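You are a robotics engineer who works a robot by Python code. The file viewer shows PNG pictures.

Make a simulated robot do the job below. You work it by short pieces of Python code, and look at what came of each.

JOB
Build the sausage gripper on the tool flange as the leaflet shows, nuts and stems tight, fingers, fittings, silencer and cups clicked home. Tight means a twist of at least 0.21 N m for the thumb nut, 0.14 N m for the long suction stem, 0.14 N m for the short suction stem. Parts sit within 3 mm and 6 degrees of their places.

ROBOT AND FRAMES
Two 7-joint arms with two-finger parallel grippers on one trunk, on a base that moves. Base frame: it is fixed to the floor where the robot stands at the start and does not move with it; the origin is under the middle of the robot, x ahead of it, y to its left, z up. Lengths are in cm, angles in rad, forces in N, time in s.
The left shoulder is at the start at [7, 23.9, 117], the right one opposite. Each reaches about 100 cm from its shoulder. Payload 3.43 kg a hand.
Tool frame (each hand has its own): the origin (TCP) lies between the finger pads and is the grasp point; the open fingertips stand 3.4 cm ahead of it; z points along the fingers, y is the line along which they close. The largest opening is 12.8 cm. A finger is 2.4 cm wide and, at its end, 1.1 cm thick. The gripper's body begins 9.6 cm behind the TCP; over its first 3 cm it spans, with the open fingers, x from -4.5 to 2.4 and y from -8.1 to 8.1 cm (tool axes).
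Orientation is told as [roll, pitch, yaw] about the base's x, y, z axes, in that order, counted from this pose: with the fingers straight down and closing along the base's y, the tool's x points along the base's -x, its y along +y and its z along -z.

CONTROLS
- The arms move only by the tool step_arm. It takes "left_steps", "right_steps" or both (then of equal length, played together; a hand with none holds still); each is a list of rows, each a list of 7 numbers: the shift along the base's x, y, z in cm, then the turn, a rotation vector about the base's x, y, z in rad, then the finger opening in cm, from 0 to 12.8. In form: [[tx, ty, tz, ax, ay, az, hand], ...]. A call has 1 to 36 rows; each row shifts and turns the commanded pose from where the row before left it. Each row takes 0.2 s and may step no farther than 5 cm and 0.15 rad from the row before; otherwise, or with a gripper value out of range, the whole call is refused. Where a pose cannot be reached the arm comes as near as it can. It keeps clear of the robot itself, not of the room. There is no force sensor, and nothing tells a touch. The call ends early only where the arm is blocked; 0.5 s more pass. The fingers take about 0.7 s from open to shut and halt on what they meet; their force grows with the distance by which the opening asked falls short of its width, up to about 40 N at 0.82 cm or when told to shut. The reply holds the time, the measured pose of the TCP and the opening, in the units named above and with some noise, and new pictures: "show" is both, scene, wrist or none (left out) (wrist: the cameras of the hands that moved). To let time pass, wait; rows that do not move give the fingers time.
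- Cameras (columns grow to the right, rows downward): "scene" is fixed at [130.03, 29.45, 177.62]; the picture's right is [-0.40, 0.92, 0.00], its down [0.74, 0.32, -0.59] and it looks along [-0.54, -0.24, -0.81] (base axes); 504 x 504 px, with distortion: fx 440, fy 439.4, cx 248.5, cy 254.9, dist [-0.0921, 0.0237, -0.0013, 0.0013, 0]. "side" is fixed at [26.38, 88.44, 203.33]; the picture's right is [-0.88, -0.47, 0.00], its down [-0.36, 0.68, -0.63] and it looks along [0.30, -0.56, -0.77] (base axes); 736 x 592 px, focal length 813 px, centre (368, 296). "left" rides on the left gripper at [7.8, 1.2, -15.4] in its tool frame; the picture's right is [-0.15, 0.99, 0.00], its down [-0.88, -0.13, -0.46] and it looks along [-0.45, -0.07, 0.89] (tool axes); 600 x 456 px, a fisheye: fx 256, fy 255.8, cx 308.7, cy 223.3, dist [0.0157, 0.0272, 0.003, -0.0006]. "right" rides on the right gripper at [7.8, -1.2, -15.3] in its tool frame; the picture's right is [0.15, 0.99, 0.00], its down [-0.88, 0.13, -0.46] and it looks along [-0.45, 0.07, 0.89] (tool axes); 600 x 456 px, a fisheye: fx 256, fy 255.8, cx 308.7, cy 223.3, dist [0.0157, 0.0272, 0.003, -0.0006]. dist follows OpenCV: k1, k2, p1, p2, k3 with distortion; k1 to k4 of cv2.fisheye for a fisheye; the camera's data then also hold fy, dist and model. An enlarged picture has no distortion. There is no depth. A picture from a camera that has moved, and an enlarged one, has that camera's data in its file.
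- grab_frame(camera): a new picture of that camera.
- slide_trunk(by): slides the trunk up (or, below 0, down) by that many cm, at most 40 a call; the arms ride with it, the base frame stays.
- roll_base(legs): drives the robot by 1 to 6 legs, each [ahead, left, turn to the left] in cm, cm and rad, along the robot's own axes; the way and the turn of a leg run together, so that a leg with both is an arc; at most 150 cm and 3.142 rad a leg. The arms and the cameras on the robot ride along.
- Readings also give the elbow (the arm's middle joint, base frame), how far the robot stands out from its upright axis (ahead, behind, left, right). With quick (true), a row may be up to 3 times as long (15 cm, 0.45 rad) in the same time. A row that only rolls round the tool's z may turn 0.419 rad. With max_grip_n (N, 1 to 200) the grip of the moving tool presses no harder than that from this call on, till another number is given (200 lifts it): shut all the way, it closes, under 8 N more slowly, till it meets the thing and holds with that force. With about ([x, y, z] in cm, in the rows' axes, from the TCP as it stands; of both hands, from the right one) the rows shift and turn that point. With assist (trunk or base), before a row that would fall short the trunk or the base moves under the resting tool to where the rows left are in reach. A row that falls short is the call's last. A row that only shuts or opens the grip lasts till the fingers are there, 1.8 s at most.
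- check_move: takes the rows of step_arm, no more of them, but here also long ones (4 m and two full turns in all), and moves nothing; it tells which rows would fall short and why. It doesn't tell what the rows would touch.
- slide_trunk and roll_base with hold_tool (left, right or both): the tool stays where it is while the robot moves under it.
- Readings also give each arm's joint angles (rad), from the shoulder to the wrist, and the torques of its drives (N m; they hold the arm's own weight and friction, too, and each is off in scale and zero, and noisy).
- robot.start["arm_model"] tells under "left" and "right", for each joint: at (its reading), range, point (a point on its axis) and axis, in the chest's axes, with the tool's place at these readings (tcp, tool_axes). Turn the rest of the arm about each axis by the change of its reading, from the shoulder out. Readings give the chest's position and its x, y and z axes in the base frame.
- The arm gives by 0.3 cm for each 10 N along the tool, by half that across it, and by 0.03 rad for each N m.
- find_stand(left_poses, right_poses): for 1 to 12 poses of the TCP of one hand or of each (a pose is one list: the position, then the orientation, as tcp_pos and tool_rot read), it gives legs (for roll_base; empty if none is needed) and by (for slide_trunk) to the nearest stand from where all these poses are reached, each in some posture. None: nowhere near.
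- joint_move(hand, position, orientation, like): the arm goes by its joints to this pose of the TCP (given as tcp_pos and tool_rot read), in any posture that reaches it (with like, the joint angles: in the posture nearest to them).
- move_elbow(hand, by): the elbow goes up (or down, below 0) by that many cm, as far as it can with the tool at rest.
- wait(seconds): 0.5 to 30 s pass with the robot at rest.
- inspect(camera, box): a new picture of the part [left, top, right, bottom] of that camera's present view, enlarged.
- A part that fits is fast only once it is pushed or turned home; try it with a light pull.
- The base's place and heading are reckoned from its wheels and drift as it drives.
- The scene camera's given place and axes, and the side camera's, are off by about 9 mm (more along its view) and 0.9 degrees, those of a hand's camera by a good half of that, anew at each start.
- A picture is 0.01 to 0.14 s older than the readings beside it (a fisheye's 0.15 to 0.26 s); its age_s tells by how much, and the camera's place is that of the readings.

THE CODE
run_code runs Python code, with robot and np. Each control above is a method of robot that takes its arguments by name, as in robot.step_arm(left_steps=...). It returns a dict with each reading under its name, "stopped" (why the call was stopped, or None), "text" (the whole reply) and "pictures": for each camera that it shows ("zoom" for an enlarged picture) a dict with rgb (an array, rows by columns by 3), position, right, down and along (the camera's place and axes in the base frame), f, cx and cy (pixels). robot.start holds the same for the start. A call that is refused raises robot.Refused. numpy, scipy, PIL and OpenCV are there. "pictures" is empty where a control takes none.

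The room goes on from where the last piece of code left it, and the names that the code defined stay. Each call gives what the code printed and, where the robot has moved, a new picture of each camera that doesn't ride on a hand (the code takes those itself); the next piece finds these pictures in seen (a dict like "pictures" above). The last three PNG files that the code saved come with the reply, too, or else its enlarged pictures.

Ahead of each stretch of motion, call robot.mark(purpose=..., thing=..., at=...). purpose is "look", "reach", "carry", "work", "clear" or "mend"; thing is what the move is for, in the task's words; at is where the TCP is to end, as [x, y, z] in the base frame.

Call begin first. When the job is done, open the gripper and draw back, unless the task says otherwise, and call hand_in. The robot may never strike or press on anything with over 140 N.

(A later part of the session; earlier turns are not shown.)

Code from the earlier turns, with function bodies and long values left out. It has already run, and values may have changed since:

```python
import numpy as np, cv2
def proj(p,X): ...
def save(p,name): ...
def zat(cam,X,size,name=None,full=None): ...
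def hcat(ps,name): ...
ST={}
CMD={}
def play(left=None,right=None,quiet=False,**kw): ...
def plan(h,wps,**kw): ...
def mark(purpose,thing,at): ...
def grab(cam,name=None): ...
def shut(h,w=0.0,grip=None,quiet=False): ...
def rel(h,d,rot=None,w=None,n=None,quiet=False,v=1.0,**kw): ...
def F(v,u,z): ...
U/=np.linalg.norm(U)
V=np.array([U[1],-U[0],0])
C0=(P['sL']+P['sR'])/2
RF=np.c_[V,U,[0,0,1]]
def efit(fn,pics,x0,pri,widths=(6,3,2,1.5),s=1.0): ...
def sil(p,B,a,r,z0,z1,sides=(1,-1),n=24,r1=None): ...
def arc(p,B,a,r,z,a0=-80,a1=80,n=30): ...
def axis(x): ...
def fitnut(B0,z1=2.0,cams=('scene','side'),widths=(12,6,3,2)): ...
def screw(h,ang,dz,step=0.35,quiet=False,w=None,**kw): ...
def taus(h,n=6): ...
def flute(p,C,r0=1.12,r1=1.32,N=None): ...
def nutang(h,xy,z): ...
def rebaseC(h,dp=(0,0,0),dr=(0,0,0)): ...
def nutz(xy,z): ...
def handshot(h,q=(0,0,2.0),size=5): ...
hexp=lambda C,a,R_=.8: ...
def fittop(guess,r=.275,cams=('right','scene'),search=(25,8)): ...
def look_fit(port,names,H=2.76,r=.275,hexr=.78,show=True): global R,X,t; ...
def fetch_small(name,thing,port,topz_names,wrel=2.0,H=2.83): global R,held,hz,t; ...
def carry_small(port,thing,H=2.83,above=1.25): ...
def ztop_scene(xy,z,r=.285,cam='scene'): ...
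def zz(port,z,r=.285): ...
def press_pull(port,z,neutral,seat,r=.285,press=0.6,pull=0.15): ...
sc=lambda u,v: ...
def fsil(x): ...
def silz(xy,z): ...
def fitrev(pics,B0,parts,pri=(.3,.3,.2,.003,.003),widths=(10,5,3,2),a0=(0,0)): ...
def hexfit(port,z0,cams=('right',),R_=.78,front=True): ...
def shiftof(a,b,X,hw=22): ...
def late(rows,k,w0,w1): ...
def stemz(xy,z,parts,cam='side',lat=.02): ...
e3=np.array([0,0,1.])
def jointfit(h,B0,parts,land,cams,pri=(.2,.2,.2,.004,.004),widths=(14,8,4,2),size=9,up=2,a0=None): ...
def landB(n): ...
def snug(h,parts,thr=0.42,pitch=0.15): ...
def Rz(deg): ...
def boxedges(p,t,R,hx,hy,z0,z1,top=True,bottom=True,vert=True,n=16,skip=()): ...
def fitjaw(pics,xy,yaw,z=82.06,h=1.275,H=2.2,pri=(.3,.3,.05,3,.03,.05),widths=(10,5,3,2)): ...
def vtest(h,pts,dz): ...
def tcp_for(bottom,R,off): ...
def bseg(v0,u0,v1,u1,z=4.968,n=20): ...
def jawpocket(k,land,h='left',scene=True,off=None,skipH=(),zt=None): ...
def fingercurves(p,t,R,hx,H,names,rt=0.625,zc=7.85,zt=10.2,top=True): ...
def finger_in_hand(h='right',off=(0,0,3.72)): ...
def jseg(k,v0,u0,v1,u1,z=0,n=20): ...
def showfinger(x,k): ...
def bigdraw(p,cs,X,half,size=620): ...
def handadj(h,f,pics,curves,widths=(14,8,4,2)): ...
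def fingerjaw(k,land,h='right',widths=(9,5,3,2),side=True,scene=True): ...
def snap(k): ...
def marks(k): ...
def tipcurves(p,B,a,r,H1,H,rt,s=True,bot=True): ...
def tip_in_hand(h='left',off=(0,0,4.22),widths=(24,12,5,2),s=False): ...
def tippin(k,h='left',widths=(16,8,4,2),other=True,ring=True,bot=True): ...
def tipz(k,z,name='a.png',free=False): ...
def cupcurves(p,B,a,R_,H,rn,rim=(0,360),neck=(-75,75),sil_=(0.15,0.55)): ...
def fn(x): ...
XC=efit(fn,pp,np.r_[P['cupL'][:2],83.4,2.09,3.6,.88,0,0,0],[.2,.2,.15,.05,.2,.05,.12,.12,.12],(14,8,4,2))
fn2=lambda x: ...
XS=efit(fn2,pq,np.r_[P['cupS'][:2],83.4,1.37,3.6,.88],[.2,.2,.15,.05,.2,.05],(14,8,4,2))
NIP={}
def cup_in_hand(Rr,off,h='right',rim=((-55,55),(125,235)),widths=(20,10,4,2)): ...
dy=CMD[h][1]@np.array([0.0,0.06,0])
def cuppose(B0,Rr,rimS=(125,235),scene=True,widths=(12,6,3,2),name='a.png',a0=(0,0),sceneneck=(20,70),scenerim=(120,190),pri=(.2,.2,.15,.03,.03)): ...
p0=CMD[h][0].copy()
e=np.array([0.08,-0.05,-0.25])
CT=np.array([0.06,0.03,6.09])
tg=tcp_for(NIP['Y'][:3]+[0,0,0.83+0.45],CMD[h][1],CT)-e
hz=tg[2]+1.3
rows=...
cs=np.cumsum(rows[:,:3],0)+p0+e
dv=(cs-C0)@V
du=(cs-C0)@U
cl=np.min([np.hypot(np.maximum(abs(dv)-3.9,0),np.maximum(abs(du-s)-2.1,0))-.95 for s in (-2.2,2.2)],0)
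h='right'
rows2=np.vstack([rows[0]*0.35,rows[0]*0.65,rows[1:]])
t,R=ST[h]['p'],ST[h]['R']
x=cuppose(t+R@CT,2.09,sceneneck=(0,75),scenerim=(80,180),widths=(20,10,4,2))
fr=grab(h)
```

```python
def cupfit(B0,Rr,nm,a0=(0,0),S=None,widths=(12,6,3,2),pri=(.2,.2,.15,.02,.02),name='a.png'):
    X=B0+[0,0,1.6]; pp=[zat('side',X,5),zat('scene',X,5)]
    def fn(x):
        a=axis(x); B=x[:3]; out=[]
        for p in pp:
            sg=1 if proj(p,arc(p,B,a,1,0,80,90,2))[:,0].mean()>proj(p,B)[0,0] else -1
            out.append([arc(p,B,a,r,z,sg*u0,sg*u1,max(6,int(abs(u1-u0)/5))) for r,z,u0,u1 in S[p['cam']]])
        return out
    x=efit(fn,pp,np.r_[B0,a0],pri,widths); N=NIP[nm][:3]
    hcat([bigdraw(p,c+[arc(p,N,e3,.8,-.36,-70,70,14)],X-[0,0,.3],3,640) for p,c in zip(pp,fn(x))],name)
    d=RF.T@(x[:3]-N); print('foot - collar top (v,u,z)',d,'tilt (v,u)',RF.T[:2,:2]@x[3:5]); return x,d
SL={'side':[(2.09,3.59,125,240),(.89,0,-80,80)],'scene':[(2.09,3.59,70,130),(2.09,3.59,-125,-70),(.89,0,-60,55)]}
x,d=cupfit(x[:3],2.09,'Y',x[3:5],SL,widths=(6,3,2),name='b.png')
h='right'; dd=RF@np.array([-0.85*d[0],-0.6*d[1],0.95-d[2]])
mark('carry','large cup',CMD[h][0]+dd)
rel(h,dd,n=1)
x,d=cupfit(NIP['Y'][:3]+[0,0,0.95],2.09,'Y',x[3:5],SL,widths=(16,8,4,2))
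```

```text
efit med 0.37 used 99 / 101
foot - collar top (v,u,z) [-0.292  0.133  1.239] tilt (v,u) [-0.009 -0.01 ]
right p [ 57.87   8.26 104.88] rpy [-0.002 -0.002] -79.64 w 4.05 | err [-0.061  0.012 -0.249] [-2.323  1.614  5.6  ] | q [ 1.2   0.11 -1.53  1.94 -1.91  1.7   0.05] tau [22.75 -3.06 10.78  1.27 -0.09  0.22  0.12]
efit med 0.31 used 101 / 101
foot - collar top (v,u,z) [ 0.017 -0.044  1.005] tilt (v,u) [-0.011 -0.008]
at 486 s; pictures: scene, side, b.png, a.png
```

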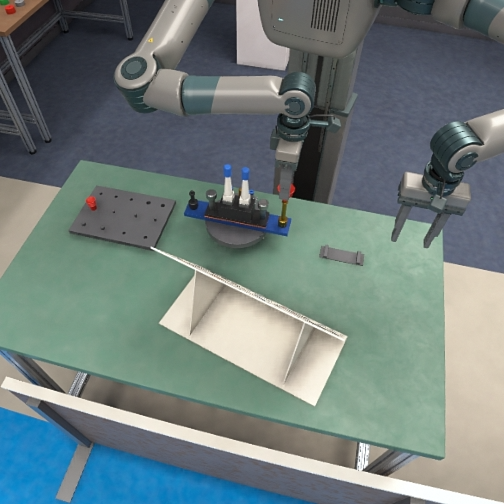

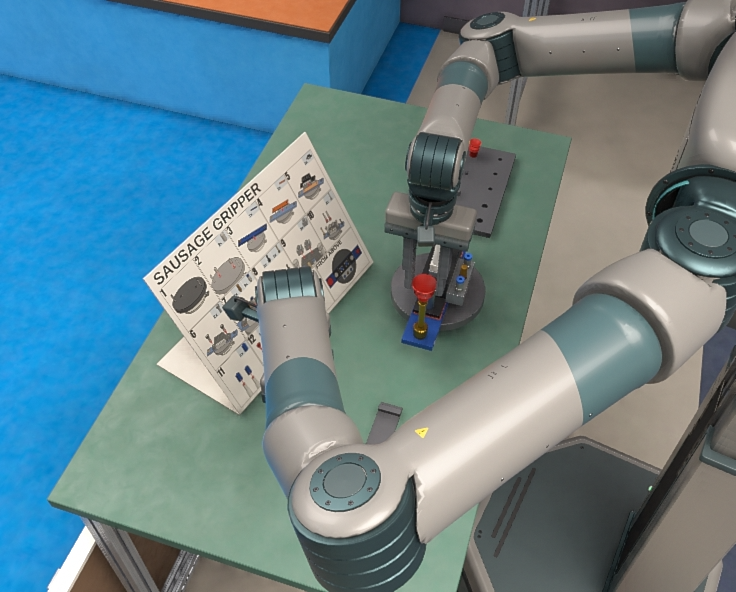

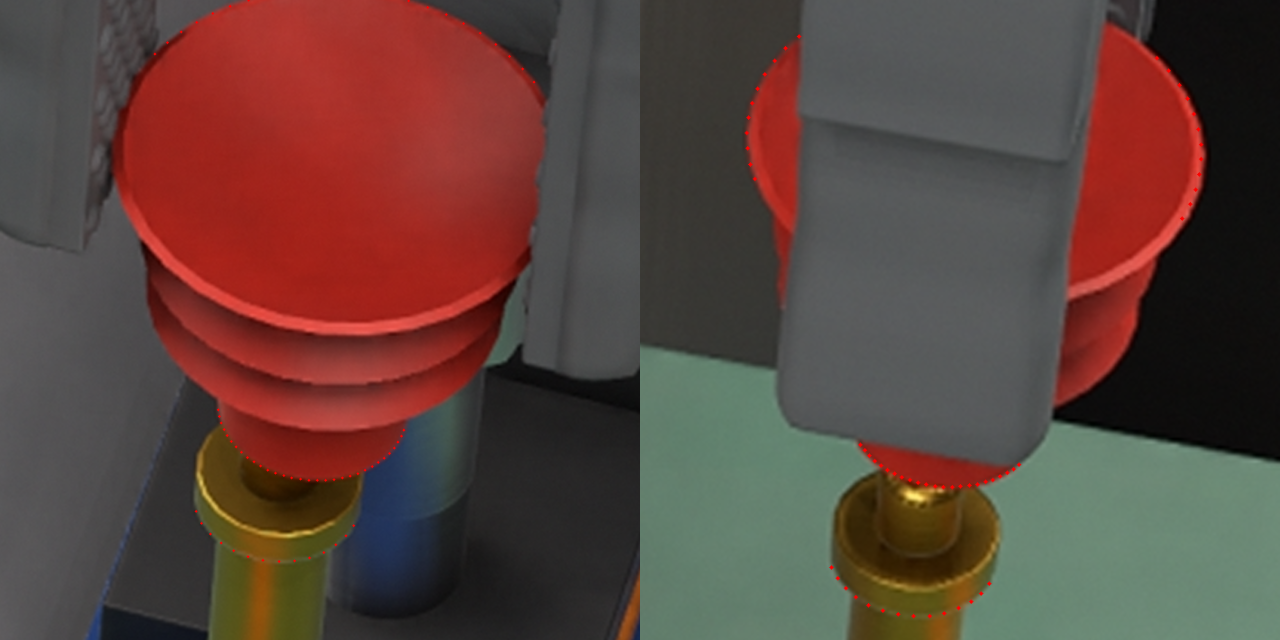

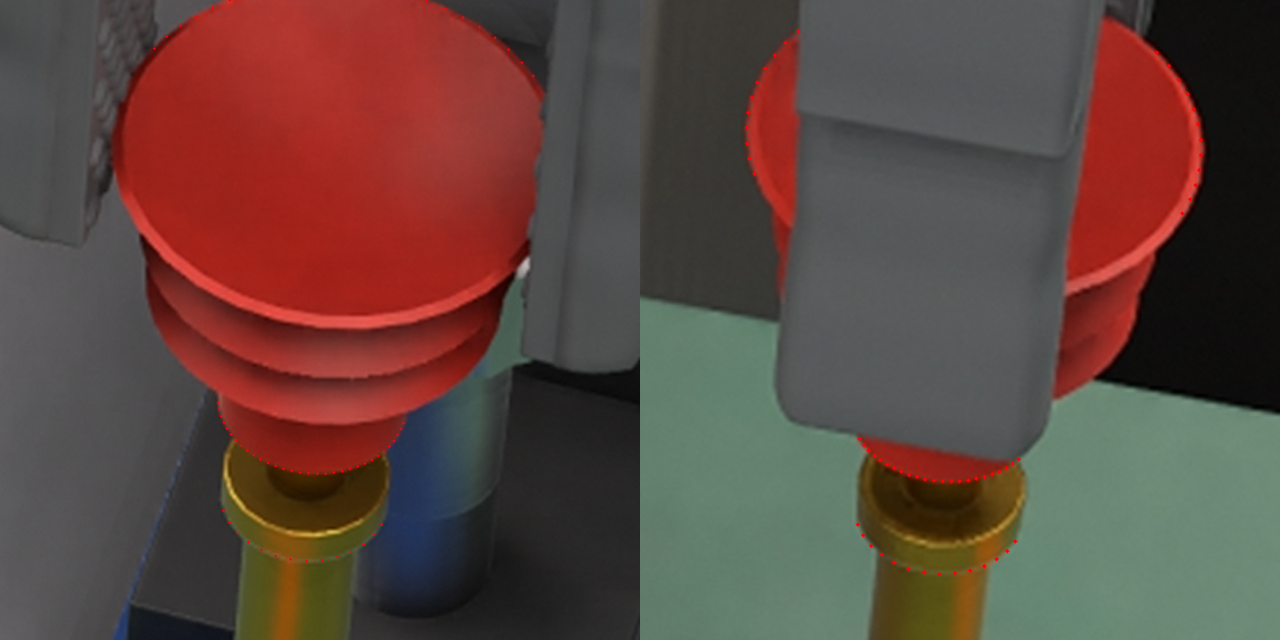

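```python
h='right'; dd=RF@np.array([-0.01,0.03,-0.92]); pre=ST[h]['tau'].copy()
mark('carry','large cup',CMD[h][0]+dd)
rel(h,dd,n=3)
x,d=cupfit(NIP['Y'][:3]+[0,0,0.13],2.09,'Y',x[3:5],SL,widths=(14,7,3,2)); print(ST[h]['tau']-pre)
```

```text
right p [ 57.78   8.29 104.02] rpy [-0.003  0.   ] -79.7 w 4.05 | err [-0.136  0.014 -0.189] [-0.53   2.953  4.602] | q [ 1.19  0.11 -1.54  1.93 -1.93  1.69  0.04] tau [22.48 -2.71 10.04  1.01 -0.1   0.4   0.15]
efit med 0.56 used 100 / 101
foot - collar top (v,u,z) [ 0.017 -0.025  0.172] tilt (v,u) [-0.008 -0.007]
[-0.27  0.35 -0.74 -0.26 -0.01  0.18  0.03]
at 487 s; pictures: scene, side, a.png
```

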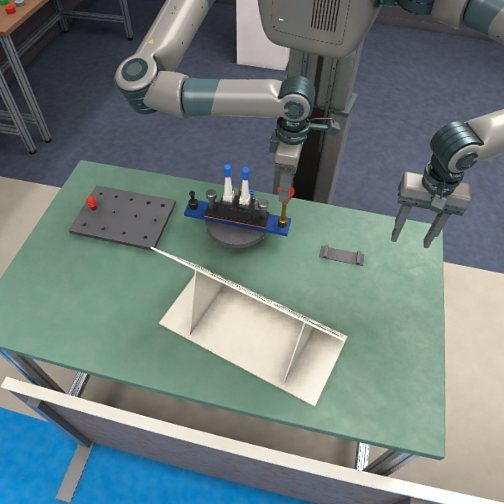

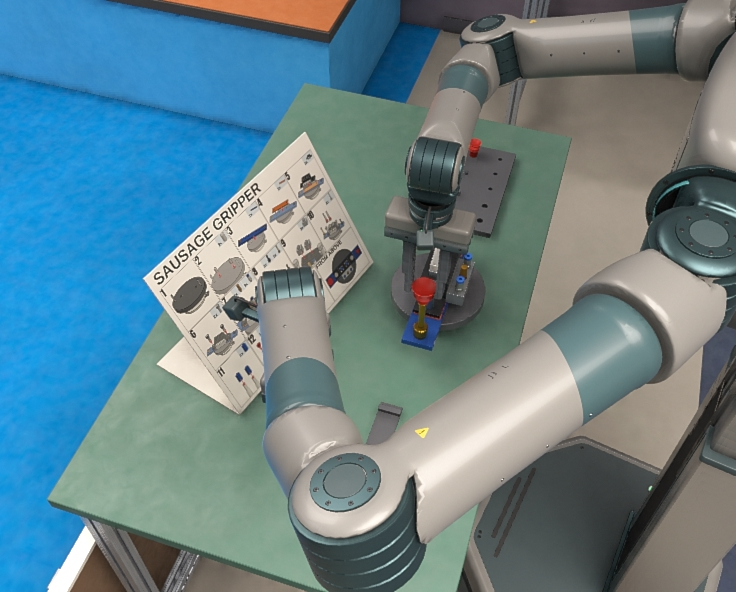

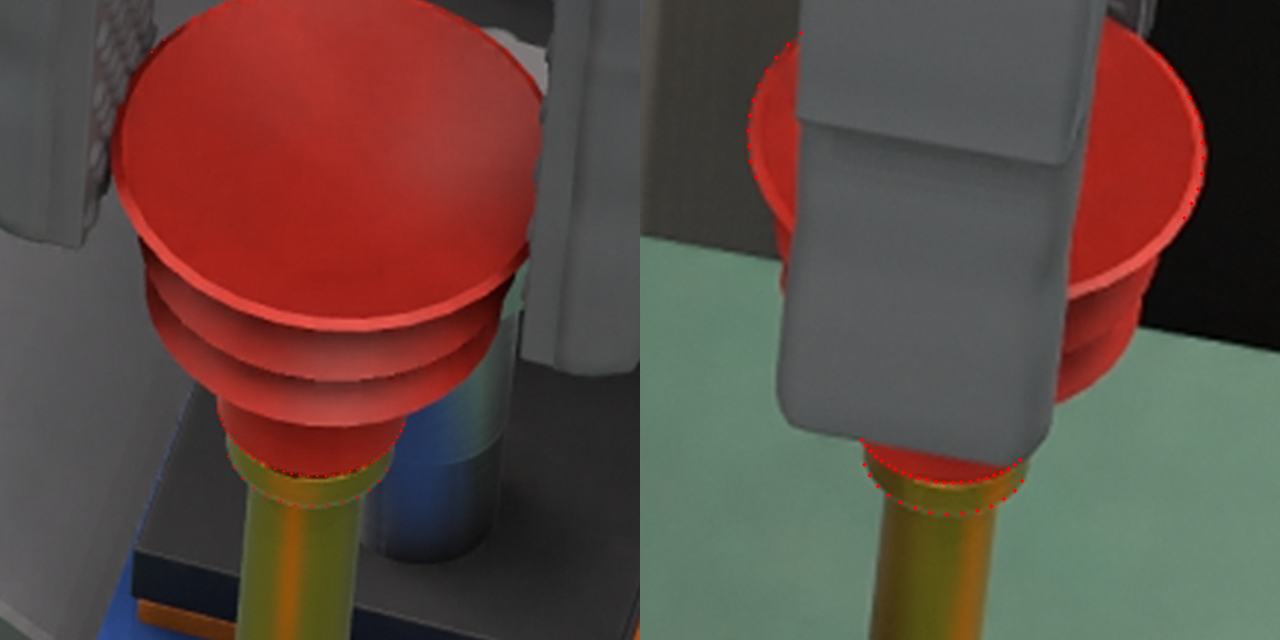

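```python
h='right'
def csnap(nm): return zat('side',NIP[nm][:3]+[0,0,1.6],5)
def cmark(nm,Rr,z,p): 
    return arc(p,NIP[nm][:3],e3,Rr,z,-8,8,3)[1]
c0=csnap('Y'); zc0=CMD[h][0][2]; pre=ST[h]['tau'].copy(); Xr=cmark('Y',2.09,3.7,c0)
Xp=NIP['Y'][:3]+RF@np.array([2.6,1.2,2.9])
mark('work','large cup',CMD[h][0]+[0,0,-0.65])
rel(h,[0,0,-0.65],n=3)
c1=csnap('Y'); print('cup',shiftof(c0,c1,Xr,hw=40),'pad',shiftof(c0,c1,Xp,hw=26),'dtau',ST[h]['tau']-pre)
x,d=cupfit(NIP['Y'][:3]+[0,0,0.03],2.09,'Y',x[3:5],SL,widths=(10,5,3,2))
```

```text
right p [ 57.76   8.28 103.93] rpy [-0.005  0.   ] -79.7 w 4.05 | err [-0.156  0.004  0.371] [-0.883  4.921  4.602] | q [ 1.19  0.11 -1.54  1.93 -1.93  1.69  0.04] tau [18.18 -2.06  6.64 -0.36 -0.41  0.36  0.07]
cup dz -0.180 lateral 0.010 score 0.99 pad dz -0.181 lateral 0.012 score 0.99 dtau [-4.3   0.65 -3.4  -1.37 -0.31 -0.04 -0.08]
efit med 0.44 used 100 / 101
foot - collar top (v,u,z) [-0.005 -0.004  0.036] tilt (v,u) [-0.008 -0.003]
at 488 s; pictures: scene, side, a.png
```

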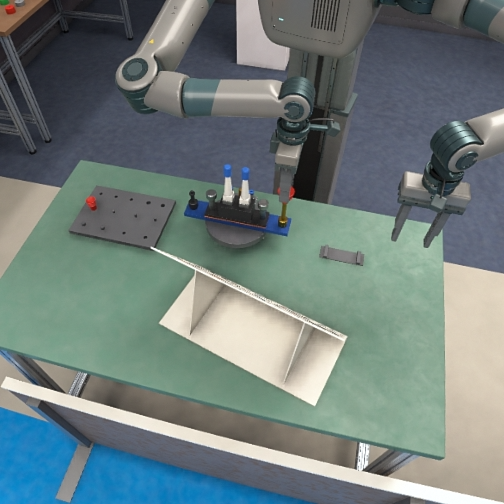

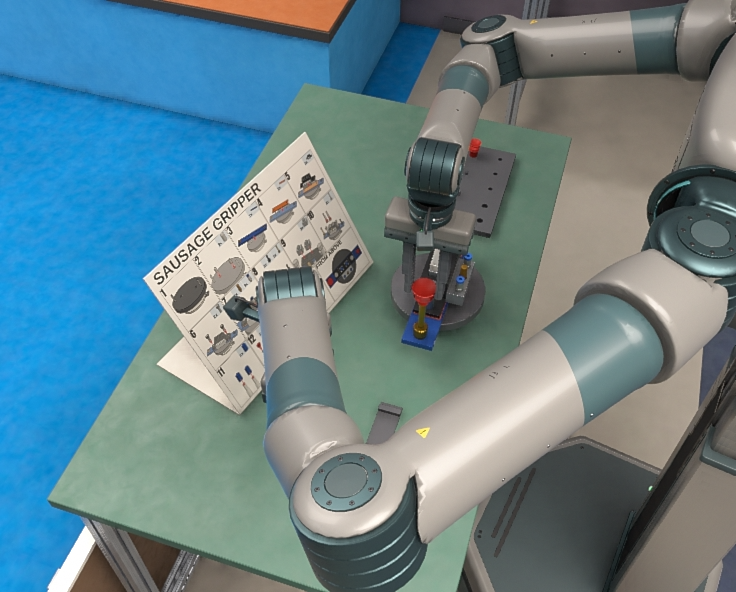

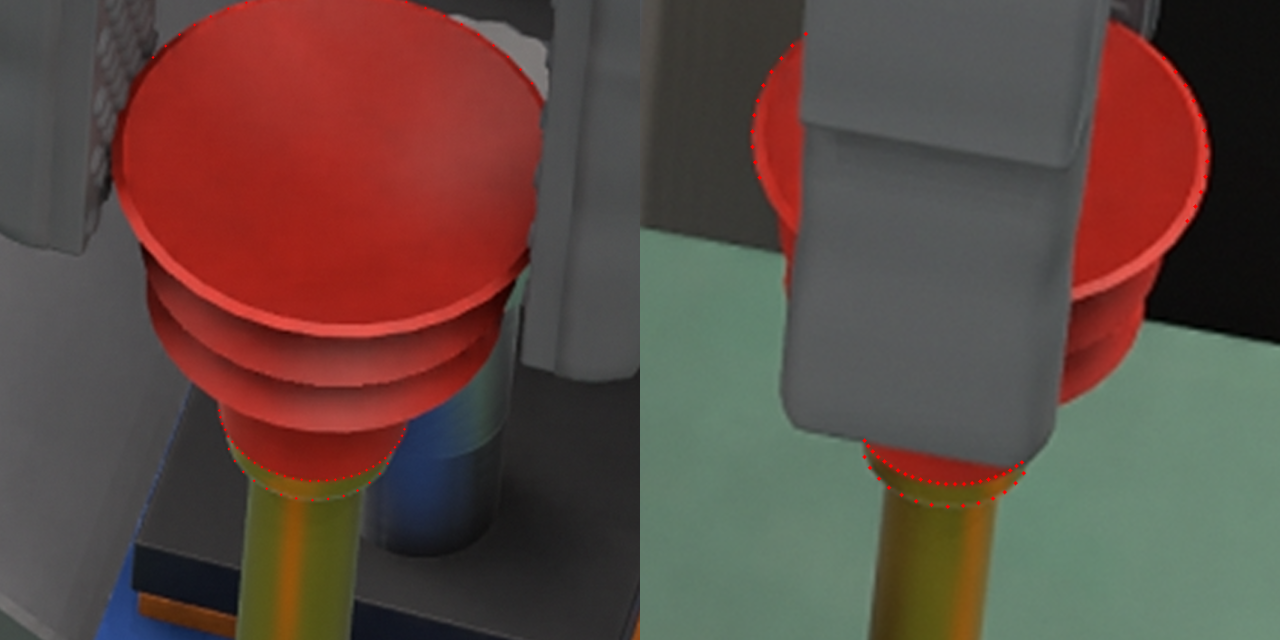

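```python
h='right'
mark('work','large cup',CMD[h][0]+[0,0,0.77])
rel(h,[0,0,0.77],n=3)
c2=csnap('Y'); print('cup',shiftof(c1,c2,Xr,hw=40),'pad',shiftof(c1,c2,Xp,hw=26),'dtau',ST[h]['tau']-pre)
x,d=cupfit(NIP['Y'][:3]+[0,0,0.05],2.09,'Y',x[3:5],SL,widths=(10,5,3,2))
```

```text
right p [ 57.78   8.28 103.93] rpy [-0.009  0.   ] -79.64 w 4.05 | err [-0.136  0.004 -0.399] [-1.594  8.858  5.602] | q [ 1.19  0.11 -1.54  1.93 -1.92  1.69  0.04] tau [23.96 -1.87 11.38  1.44 -0.65  0.74  0.05]
cup dz -0.002 lateral -0.016 score 0.99 pad dz -0.002 lateral -0.021 score 0.99 dtau [ 1.48  0.84  1.34  0.43 -0.55  0.34 -0.1 ]
efit med 0.4 used 101 / 101
foot - collar top (v,u,z) [ 0.005 -0.005  0.039] tilt (v,u) [-0.006 -0.002]
at 489 s; pictures: scene, side, a.png
```

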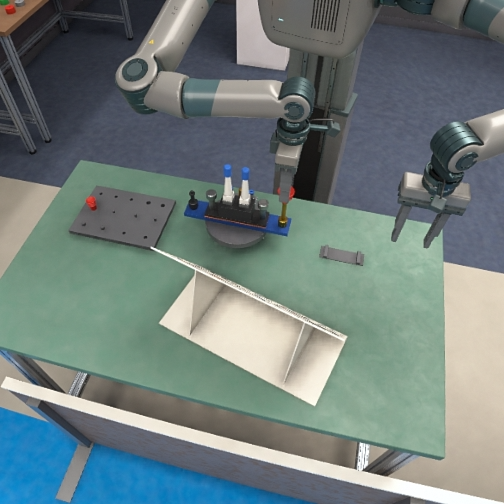

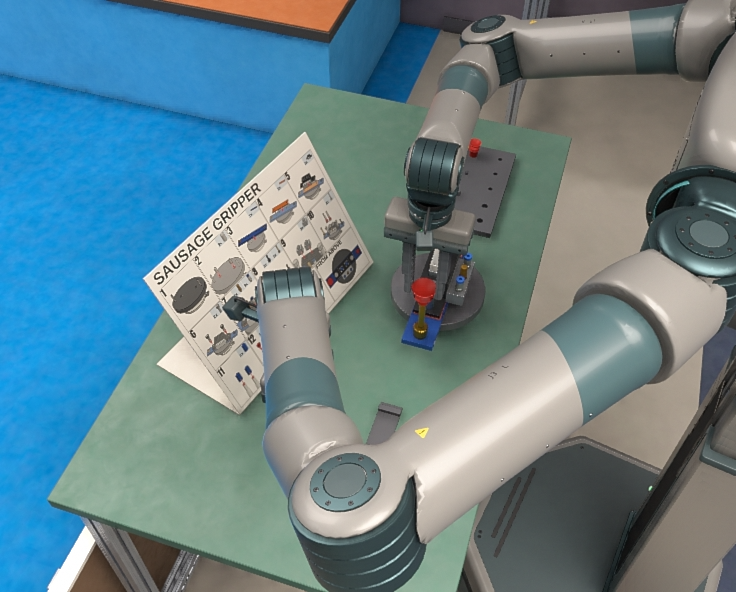

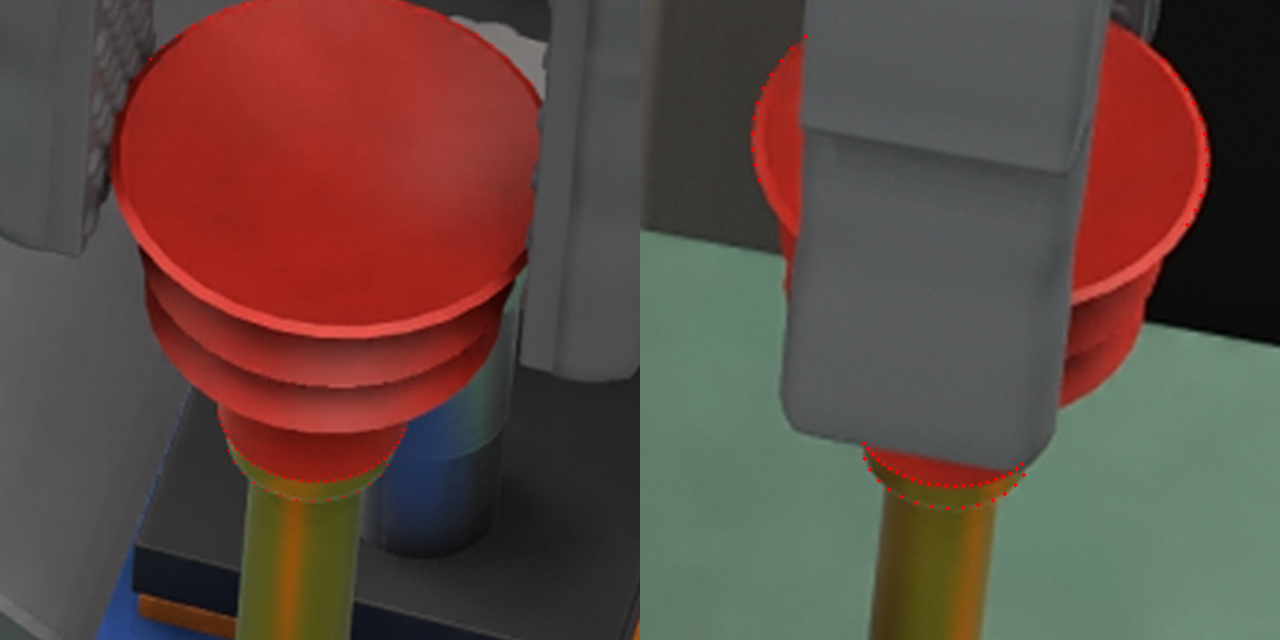

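```python
h='right'
CMD0=CMD[h]; rebaseC(h,(0,0,-0.28)); p0=CMD[h][0].copy(); e=np.array([-0.02,-0.08,-0.2]); g=np.r_[XS[:2],89.43]-e
rows=plan(h,[(p0+[0,0,2.8],None,5.4),(np.r_[F(7.6,6.5,0)[:2],p0[2]+2.8],None,5.4),(np.r_[F(8,-10,0)[:2],104.5],None,5.4),(g+2.5*U+[0,0,5.5],None,5.4),(g+[0,0,2.8],None,5.4),(g,None,5.4)],v=3.2,blend=2.2)
CMD[h]=CMD0
rows=np.vstack([[[0,0,-0.28,0,0,0,0],[0,0,0,0,0,0,0],[0,0,0,0,0,0,5.4],[0,0,0,0,0,0,5.4]],rows]); rows[2:,6]=5.4; rows[len(rows)-11:,6]=4.0
cs=np.cumsum(rows[:,:3],0)+CMD[h][0]+e; dv=(cs-C0)@V; du=(cs-C0)@U
cl=np.min([np.hypot(np.maximum(abs(dv)-4.5,0),np.maximum(abs(du-s)-1.2,0))-.95 for s in (-2.2,2.2)],0)
print(np.round(np.c_[cs,dv,du,cl,rows[:,6]],1)); print(robot.check_move(right_steps=np.array(rows).tolist())['text'])
```

```text
[[ 57.9   8.2 103.8   0.1  12.4   8.1   0. ]
 [ 57.9   8.2 103.8   0.1  12.4   8.1   0. ]
 [ 57.9   8.2 103.8   0.1  12.4   8.1   5.4]
 [ 57.9   8.2 103.8   0.1  12.4   8.1   5.4]
 [ 57.9   8.2 105.4   0.1  12.4   8.1   5.4]
 [ 59.5   7.3 106.6   1.6  11.3   6.9   5.4]
 [ 62.3   5.8 106.6   4.1   9.3   4.9   5.4]
 [ 65.    4.2 106.6   6.4   7.3   3.4   5.4]
 [ 66.6   1.9 106.4   7.6   4.7   2.4   5.4]
 [ 67.2  -1.2 106.    7.7   1.6   2.2   5.4]
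 [ 67.8  -4.2 105.5   7.8  -1.5   2.3   5.4]
 [ 68.4  -7.3 105.1   7.8  -4.6   2.6   5.4]
 [ 69.1 -10.3 104.6   7.9  -7.7   4.6   5.4]
 [ 69.5 -13.3 104.    7.8 -10.8   7.1   5.4]
 [ 69.6 -16.3 103.2   7.4 -13.8   9.8   5.4]
 [ 69.6 -19.4 102.3   6.9 -16.7  12.6   5.4]
 [ 69.7 -22.4 101.3   6.4 -19.7  15.5   4. ]
 [ 69.7 -25.4 100.4   5.9 -22.7  18.4   4. ]
 [ 69.7 -28.4  99.5   5.4 -25.6  21.3   4. ]
 [ 69.8 -31.4  98.6   5.  -28.6  24.2   4. ]
 [ 69.8 -34.4  97.7   4.5 -31.5  27.2   4. ]
 [ 69.9 -37.4  96.8   4.  -34.5  30.2   4. ]
 [ 69.9 -40.4  95.9   3.5 -37.5  33.1   4. ]
 [ 70.  -43.3  94.7   3.1 -40.4  36.    4. ]
 [ 70.3 -45.4  92.6   3.  -42.5  38.2   4. ]
 [ 70.4 -45.9  90.5   3.  -43.   38.7   4. ]
 [ 70.4 -45.9  89.4   3.  -43.   38.7   4. ]]
every row is in reach
at 489 s; pictures: scene, side
```

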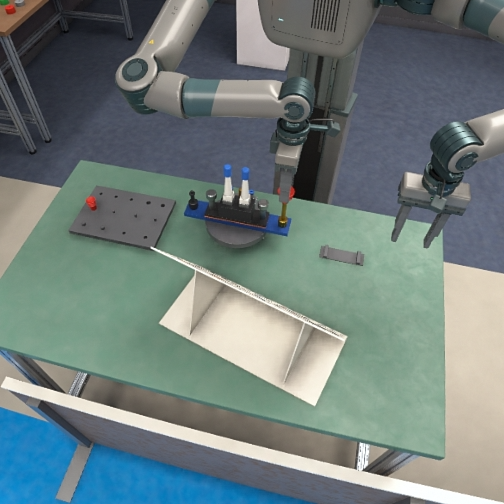

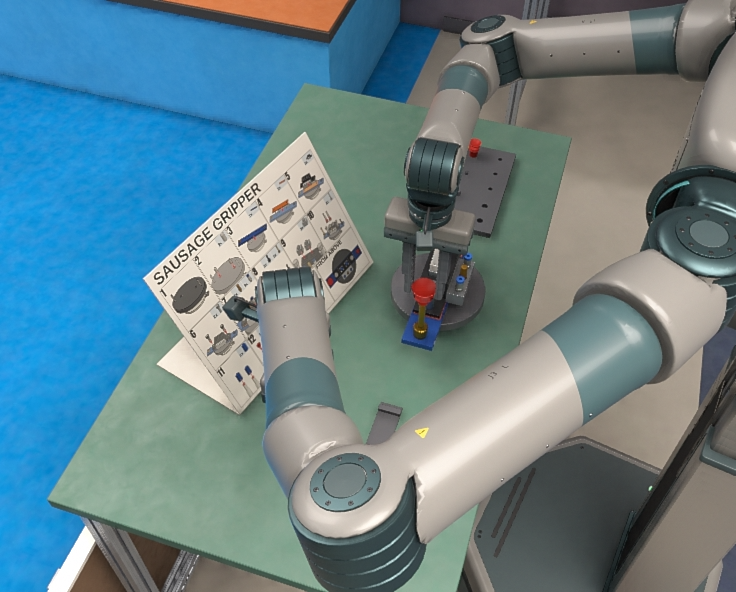

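```python
h='right'
extra=np.array([0,0,0.9,0,0,0,5.4]); rows2=np.vstack([rows[:5],extra,rows[5:]]); rows2[6,2]-=0.9
mark('clear','large cup',p0+[0,0,2.8]); mark('reach','small cup',g)
r=play(right=rows2)
o=cup_in_hand(1.393,(0,0,2.43),rim=((-70,-35),(35,70),(110,250)),widths=(30,14,5,2))
SF={'side':[(2.09,3.59,100,260),(.89,0,-80,80)],'scene':[(2.09,3.59,90,270),(.89,0,-70,70)]}
xL,dL=cupfit(NIP['Y'][:3]+[0,0,0.04],2.09,'Y',(0,0),SF,widths=(8,5,3,2))
```

```text
right p [ 70.53 -45.82  89.55] rpy [-0.001  0.001] -79.7 w 4.05 | err [ 0.114  0.026 -0.08 ] [0.808 1.161 4.603] | q [ 1.    1.04 -1.5   1.55 -1.86  1.15 -1.19] tau [18.85  6.19 10.05  0.73 -0.08  0.39  0.21]
efit med 0.19 used 72 / 72
[ 70.457 -45.562  87.022] rim centre in tool [ 0.271 -0.026  2.528]
efit med 0.37 used 128 / 128
foot - collar top (v,u,z) [-0.001  0.015  0.048] tilt (v,u) [-0.002 -0.005]
at 496 s; pictures: scene, side, b.png, a.png
```

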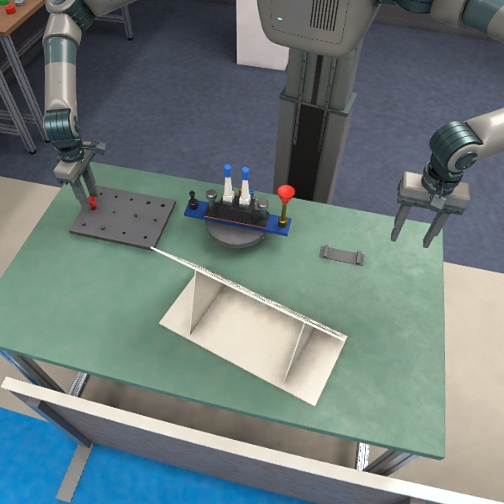

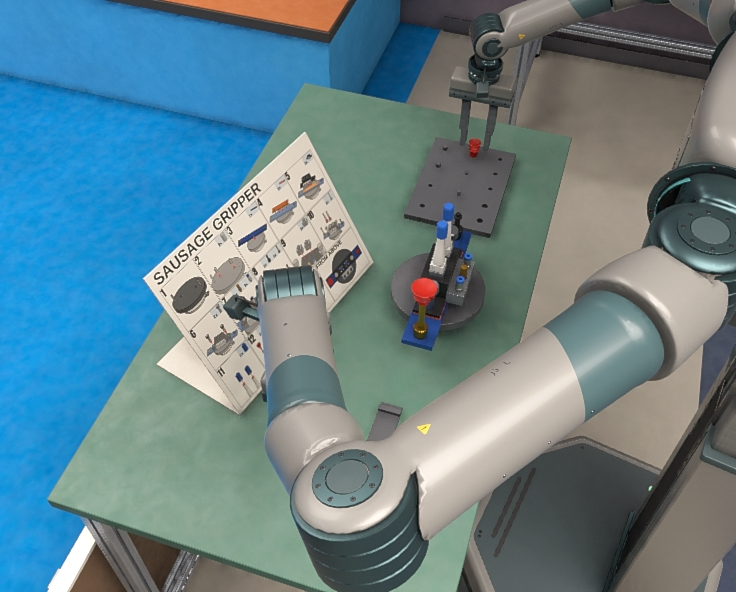

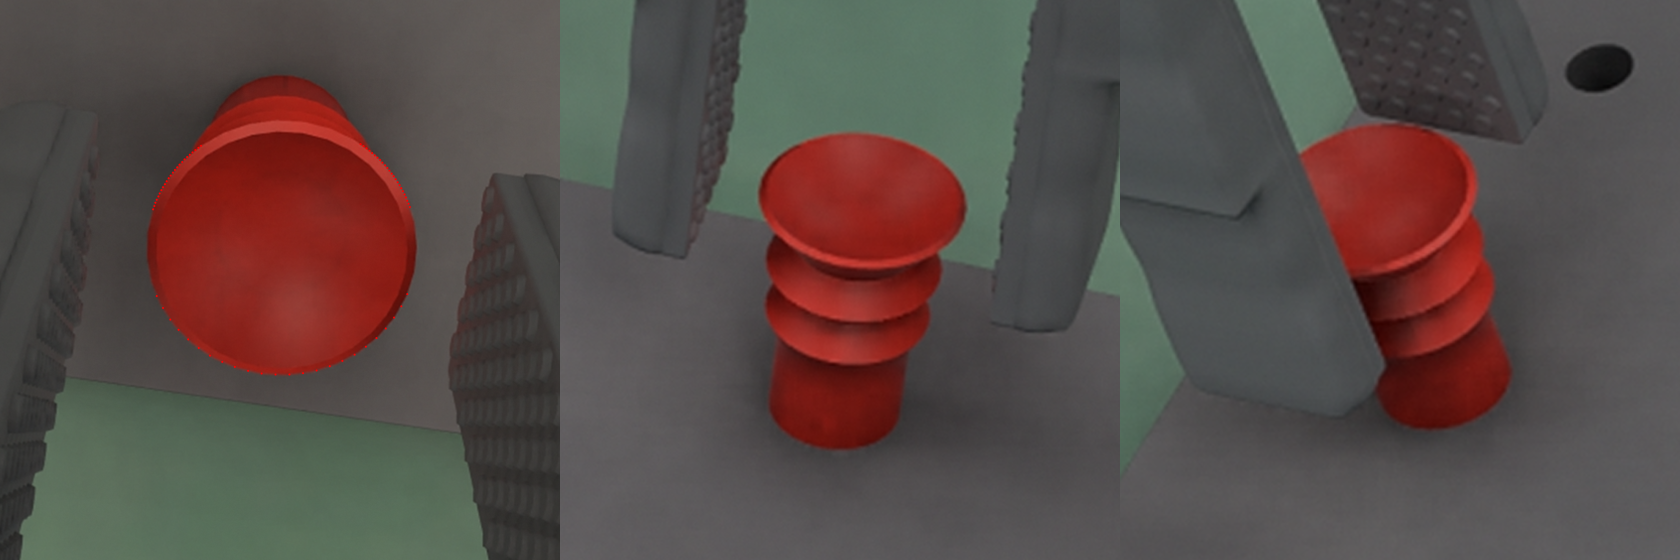

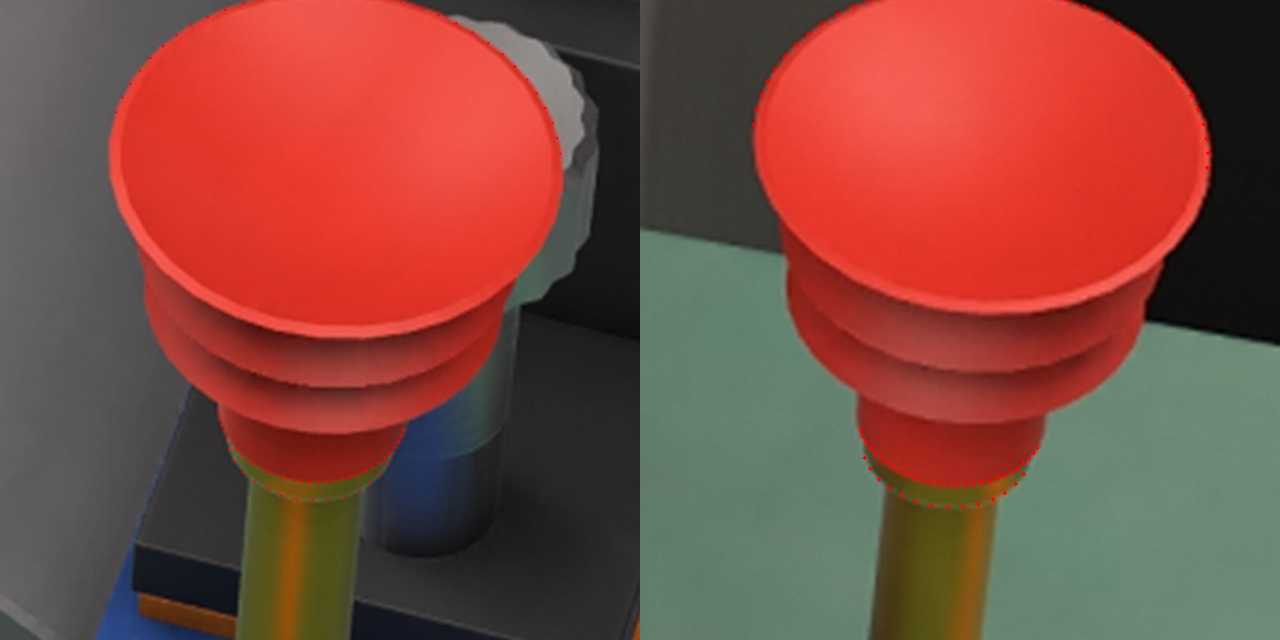

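```python
h='right'
mark('reach','small cup',CMD[h][0])
shut(h,0,grip=22)
o=cup_in_hand(1.393,(0.27,-0.02,2.53),rim=((-60,-35),(35,60),(125,235)))
if abs(ST[h]['w']-2.7)<0.25:
    p0=CMD[h][0].copy(); e=np.array([0.05,-0.1,-0.15]); CT=np.array([o[0],0.0,o[2]+3.58])
    tg=tcp_for(NIP['K'][:3]+[0,0,0.83+0.45],CMD[h][1],CT)-e
    rows=plan(h,[(p0+[0,0,2.0],None,None),(p0+[0,0,4.0],None,None),(tg-6*U+0.6*V+[0,0,0.8],None,None),(tg-1.0*U+[0,0,1.2],None,None),(tg,None,None)],v=3.0,blend=2.0)
    rows=np.vstack([rows[0]*0.35,rows[0]*0.65,rows[1:]])
    cs=np.cumsum(rows[:,:3],0)+p0+e; print(np.round(np.c_[cs,(cs-C0)@V,(cs-C0)@U,rows[:,6]],1)); t_=robot.check_move(right_steps=np.array(rows).tolist())['text']; print(t_)
    if 'every row' in t_:
        mark('carry','small cup',tg); r=play(right=rows)
        t,R=ST[h]['p'],ST[h]['R']; X=t+R@CT
        hcat([bigdraw(zat('side',X+[0,0,1.3],5),[],X+[0,0,1.3],3,600),bigdraw(zat('scene',X+[0,0,1.3],5),[],X+[0,0,1.3],3,600),zat(h,X+[0,0,1],6,None,grab(h))],'a.png')
```

```text
right p [ 70.5  -45.82  89.56] rpy [-0.002  0.001] -79.7 w 2.64 | err [ 0.084  0.026 -0.07 ] [0.631 2.145 4.603] | q [ 1.    1.04 -1.5   1.55 -1.86  1.15 -1.19] tau [19.06  6.32 10.32  0.85  0.19  0.34  0.12]
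efit med 0.36 used 58 / 72
[ 70.405 -45.737  86.985] rim centre in tool [ 0.1   -0.07   2.575]
[[ 70.5 -45.9  90.    3.1 -43.1   0. ]
 [ 70.5 -45.9  90.9   3.1 -43.1   0. ]
 [ 70.4 -45.6  93.3   3.  -42.7   0. ]
 [ 69.6 -43.   94.6   2.8 -40.    0. ]
 [ 68.8 -40.3  95.6   2.5 -37.2   0. ]
 [ 68.1 -37.7  96.6   2.2 -34.5   0. ]
 [ 67.3 -35.   97.6   1.9 -31.8   0. ]
 [ 66.6 -32.4  98.7   1.6 -29.    0. ]
 [ 65.8 -29.7  99.7   1.3 -26.3   0. ]
 [ 65.1 -27.1 100.7   1.  -23.6   0. ]
 [ 64.3 -24.5 101.7   0.7 -20.8   0. ]
 [ 63.5 -21.8 102.5   0.4 -18.1   0. ]
 [ 62.6 -18.9 102.8   0.1 -15.1   0. ]
 [ 62.1 -17.  102.4  -0.1 -13.1   0. ]
 [ 62.  -16.4 101.7  -0.1 -12.5   0. ]]
every row is in reach
right p [ 61.69 -16.49 101.67] rpy [-0.005 -0.003] -79.64 w 2.64 | err [-0.279 -0.147 -0.209] [-3.838  4.39   5.594] | q [ 1.15  0.71 -1.5   2.15 -1.95  1.57 -0.32] tau [20.06  1.17 10.26  1.56 -0.07  0.21  0.1 ]
at 501 s; pictures: scene, side, b.png, a.png
```

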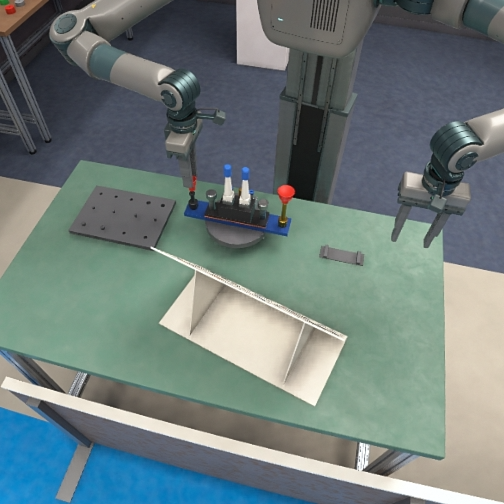

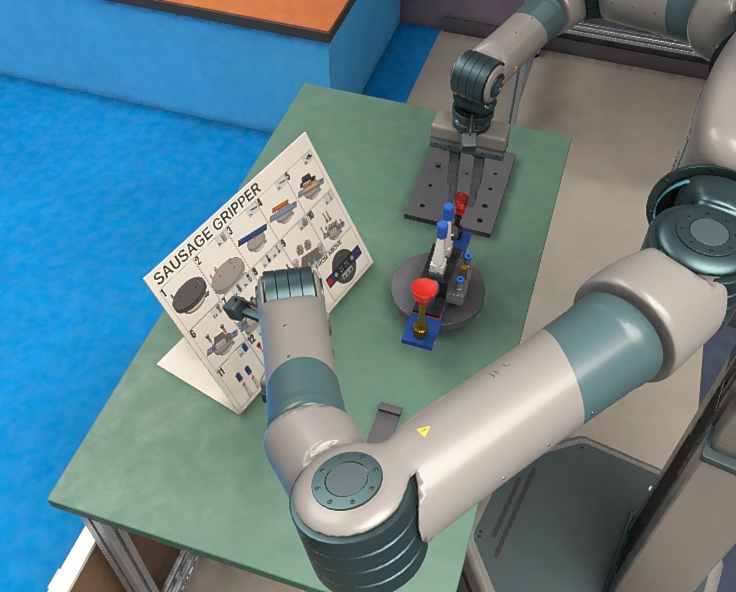

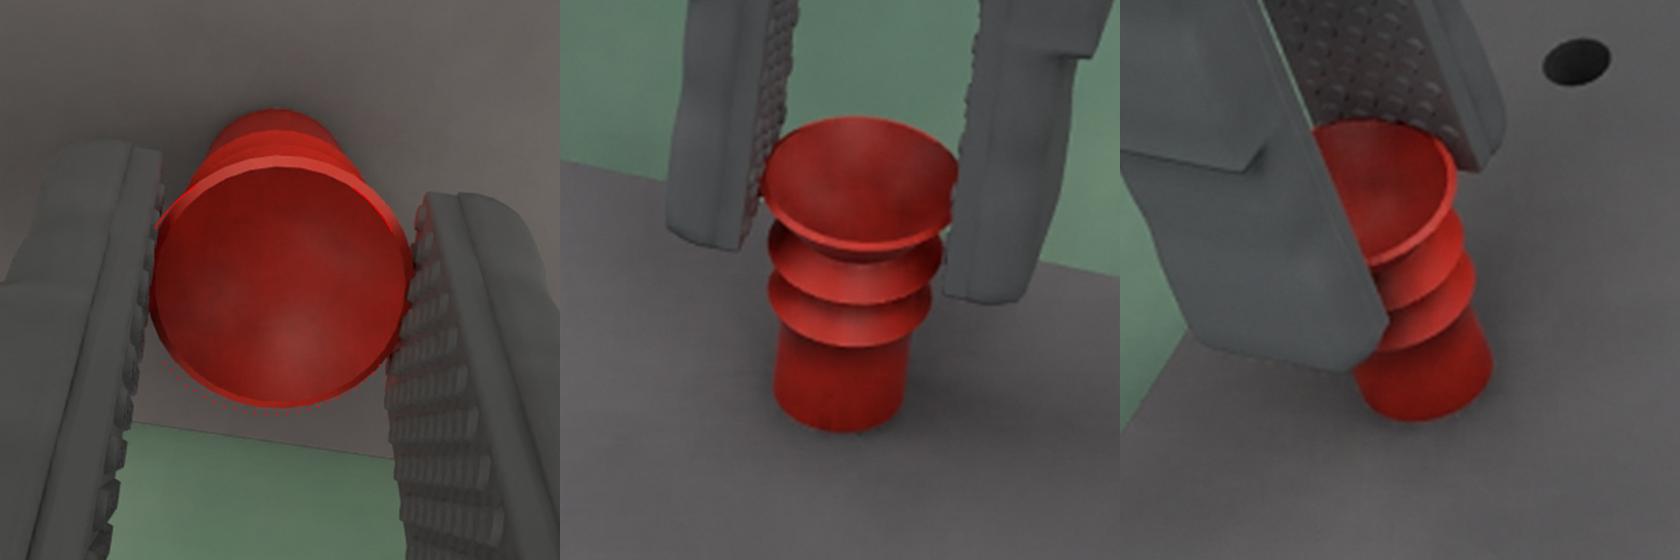

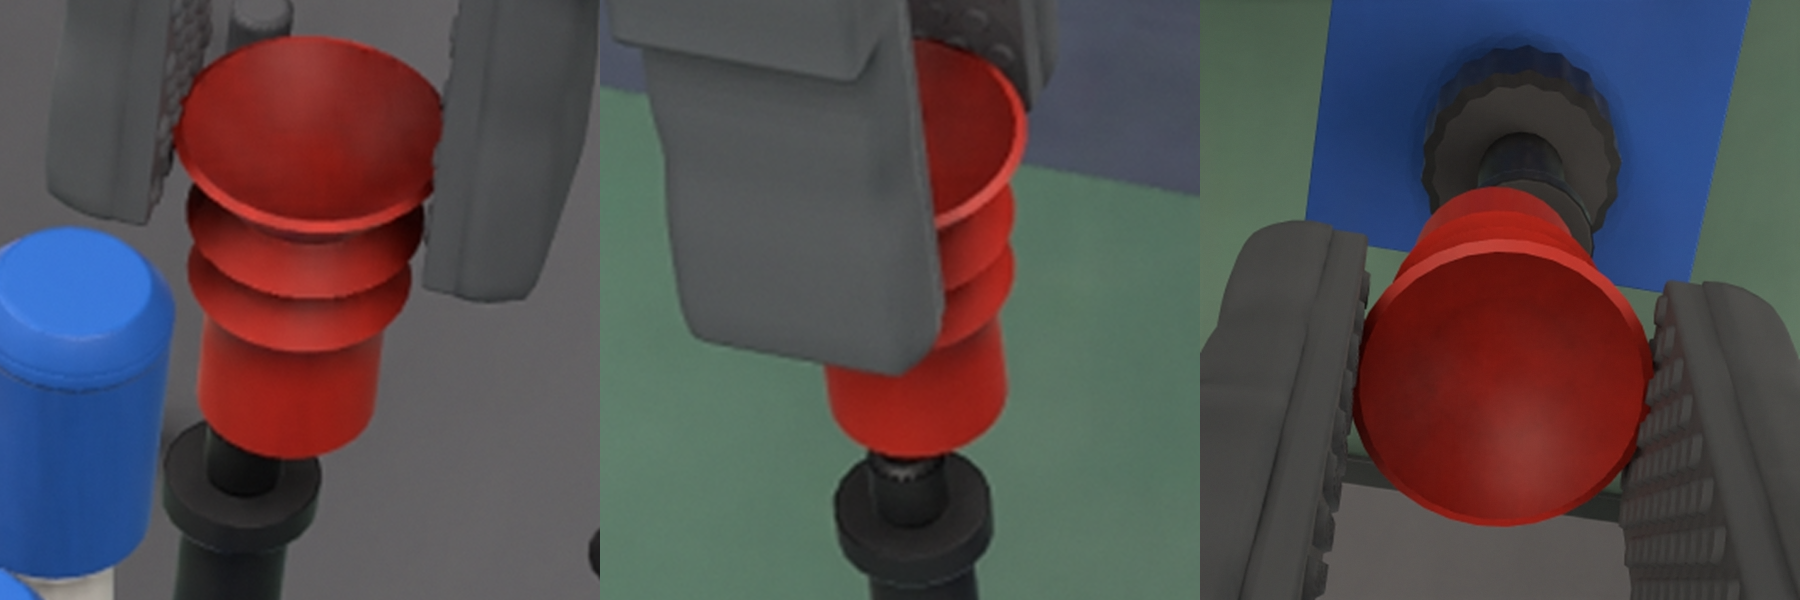

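```python
SS={'side':[(1.393,3.58,125,240),(.89,0,-88,88)],'scene':[(1.393,3.58,70,140),(.89,0,-88,88)]}
h='right'
x,d=cupfit(NIP['K'][:3]+RF@[-0.36,0.02,1.25],1.393,'K',(0,0),SS,widths=(16,8,4,2),name='b.png')
dd=RF@np.array([-0.75*d[0],-0.6*d[1],0.93-d[2]])
mark('carry','small cup',CMD[h][0]+dd)
rel(h,dd,n=1)
x,d=cupfit(NIP['K'][:3]+[0,0,0.97],1.393,'K',x[3:5],SS,widths=(16,8,4,2))
```

```text
efit med 0.32 used 107 / 107
foot - collar top (v,u,z) [-0.354  0.067  1.267] tilt (v,u) [ 0.009 -0.001]
right p [ 62.08 -16.45 101.46] rpy [-0.005 -0.003] -79.64 w 2.64 | err [-0.157 -0.114 -0.082] [-3.838  4.39   5.594] | q [ 1.14  0.71 -1.5   2.14 -1.96  1.57 -0.33] tau [20.02  0.78 10.05  1.37 -0.04  0.14  0.16]
efit med 0.38 used 107 / 107
foot - collar top (v,u,z) [-0.059  0.017  0.934] tilt (v,u) [ 0.01  -0.003]
at 502 s; pictures: scene, side, b.png, a.png
```

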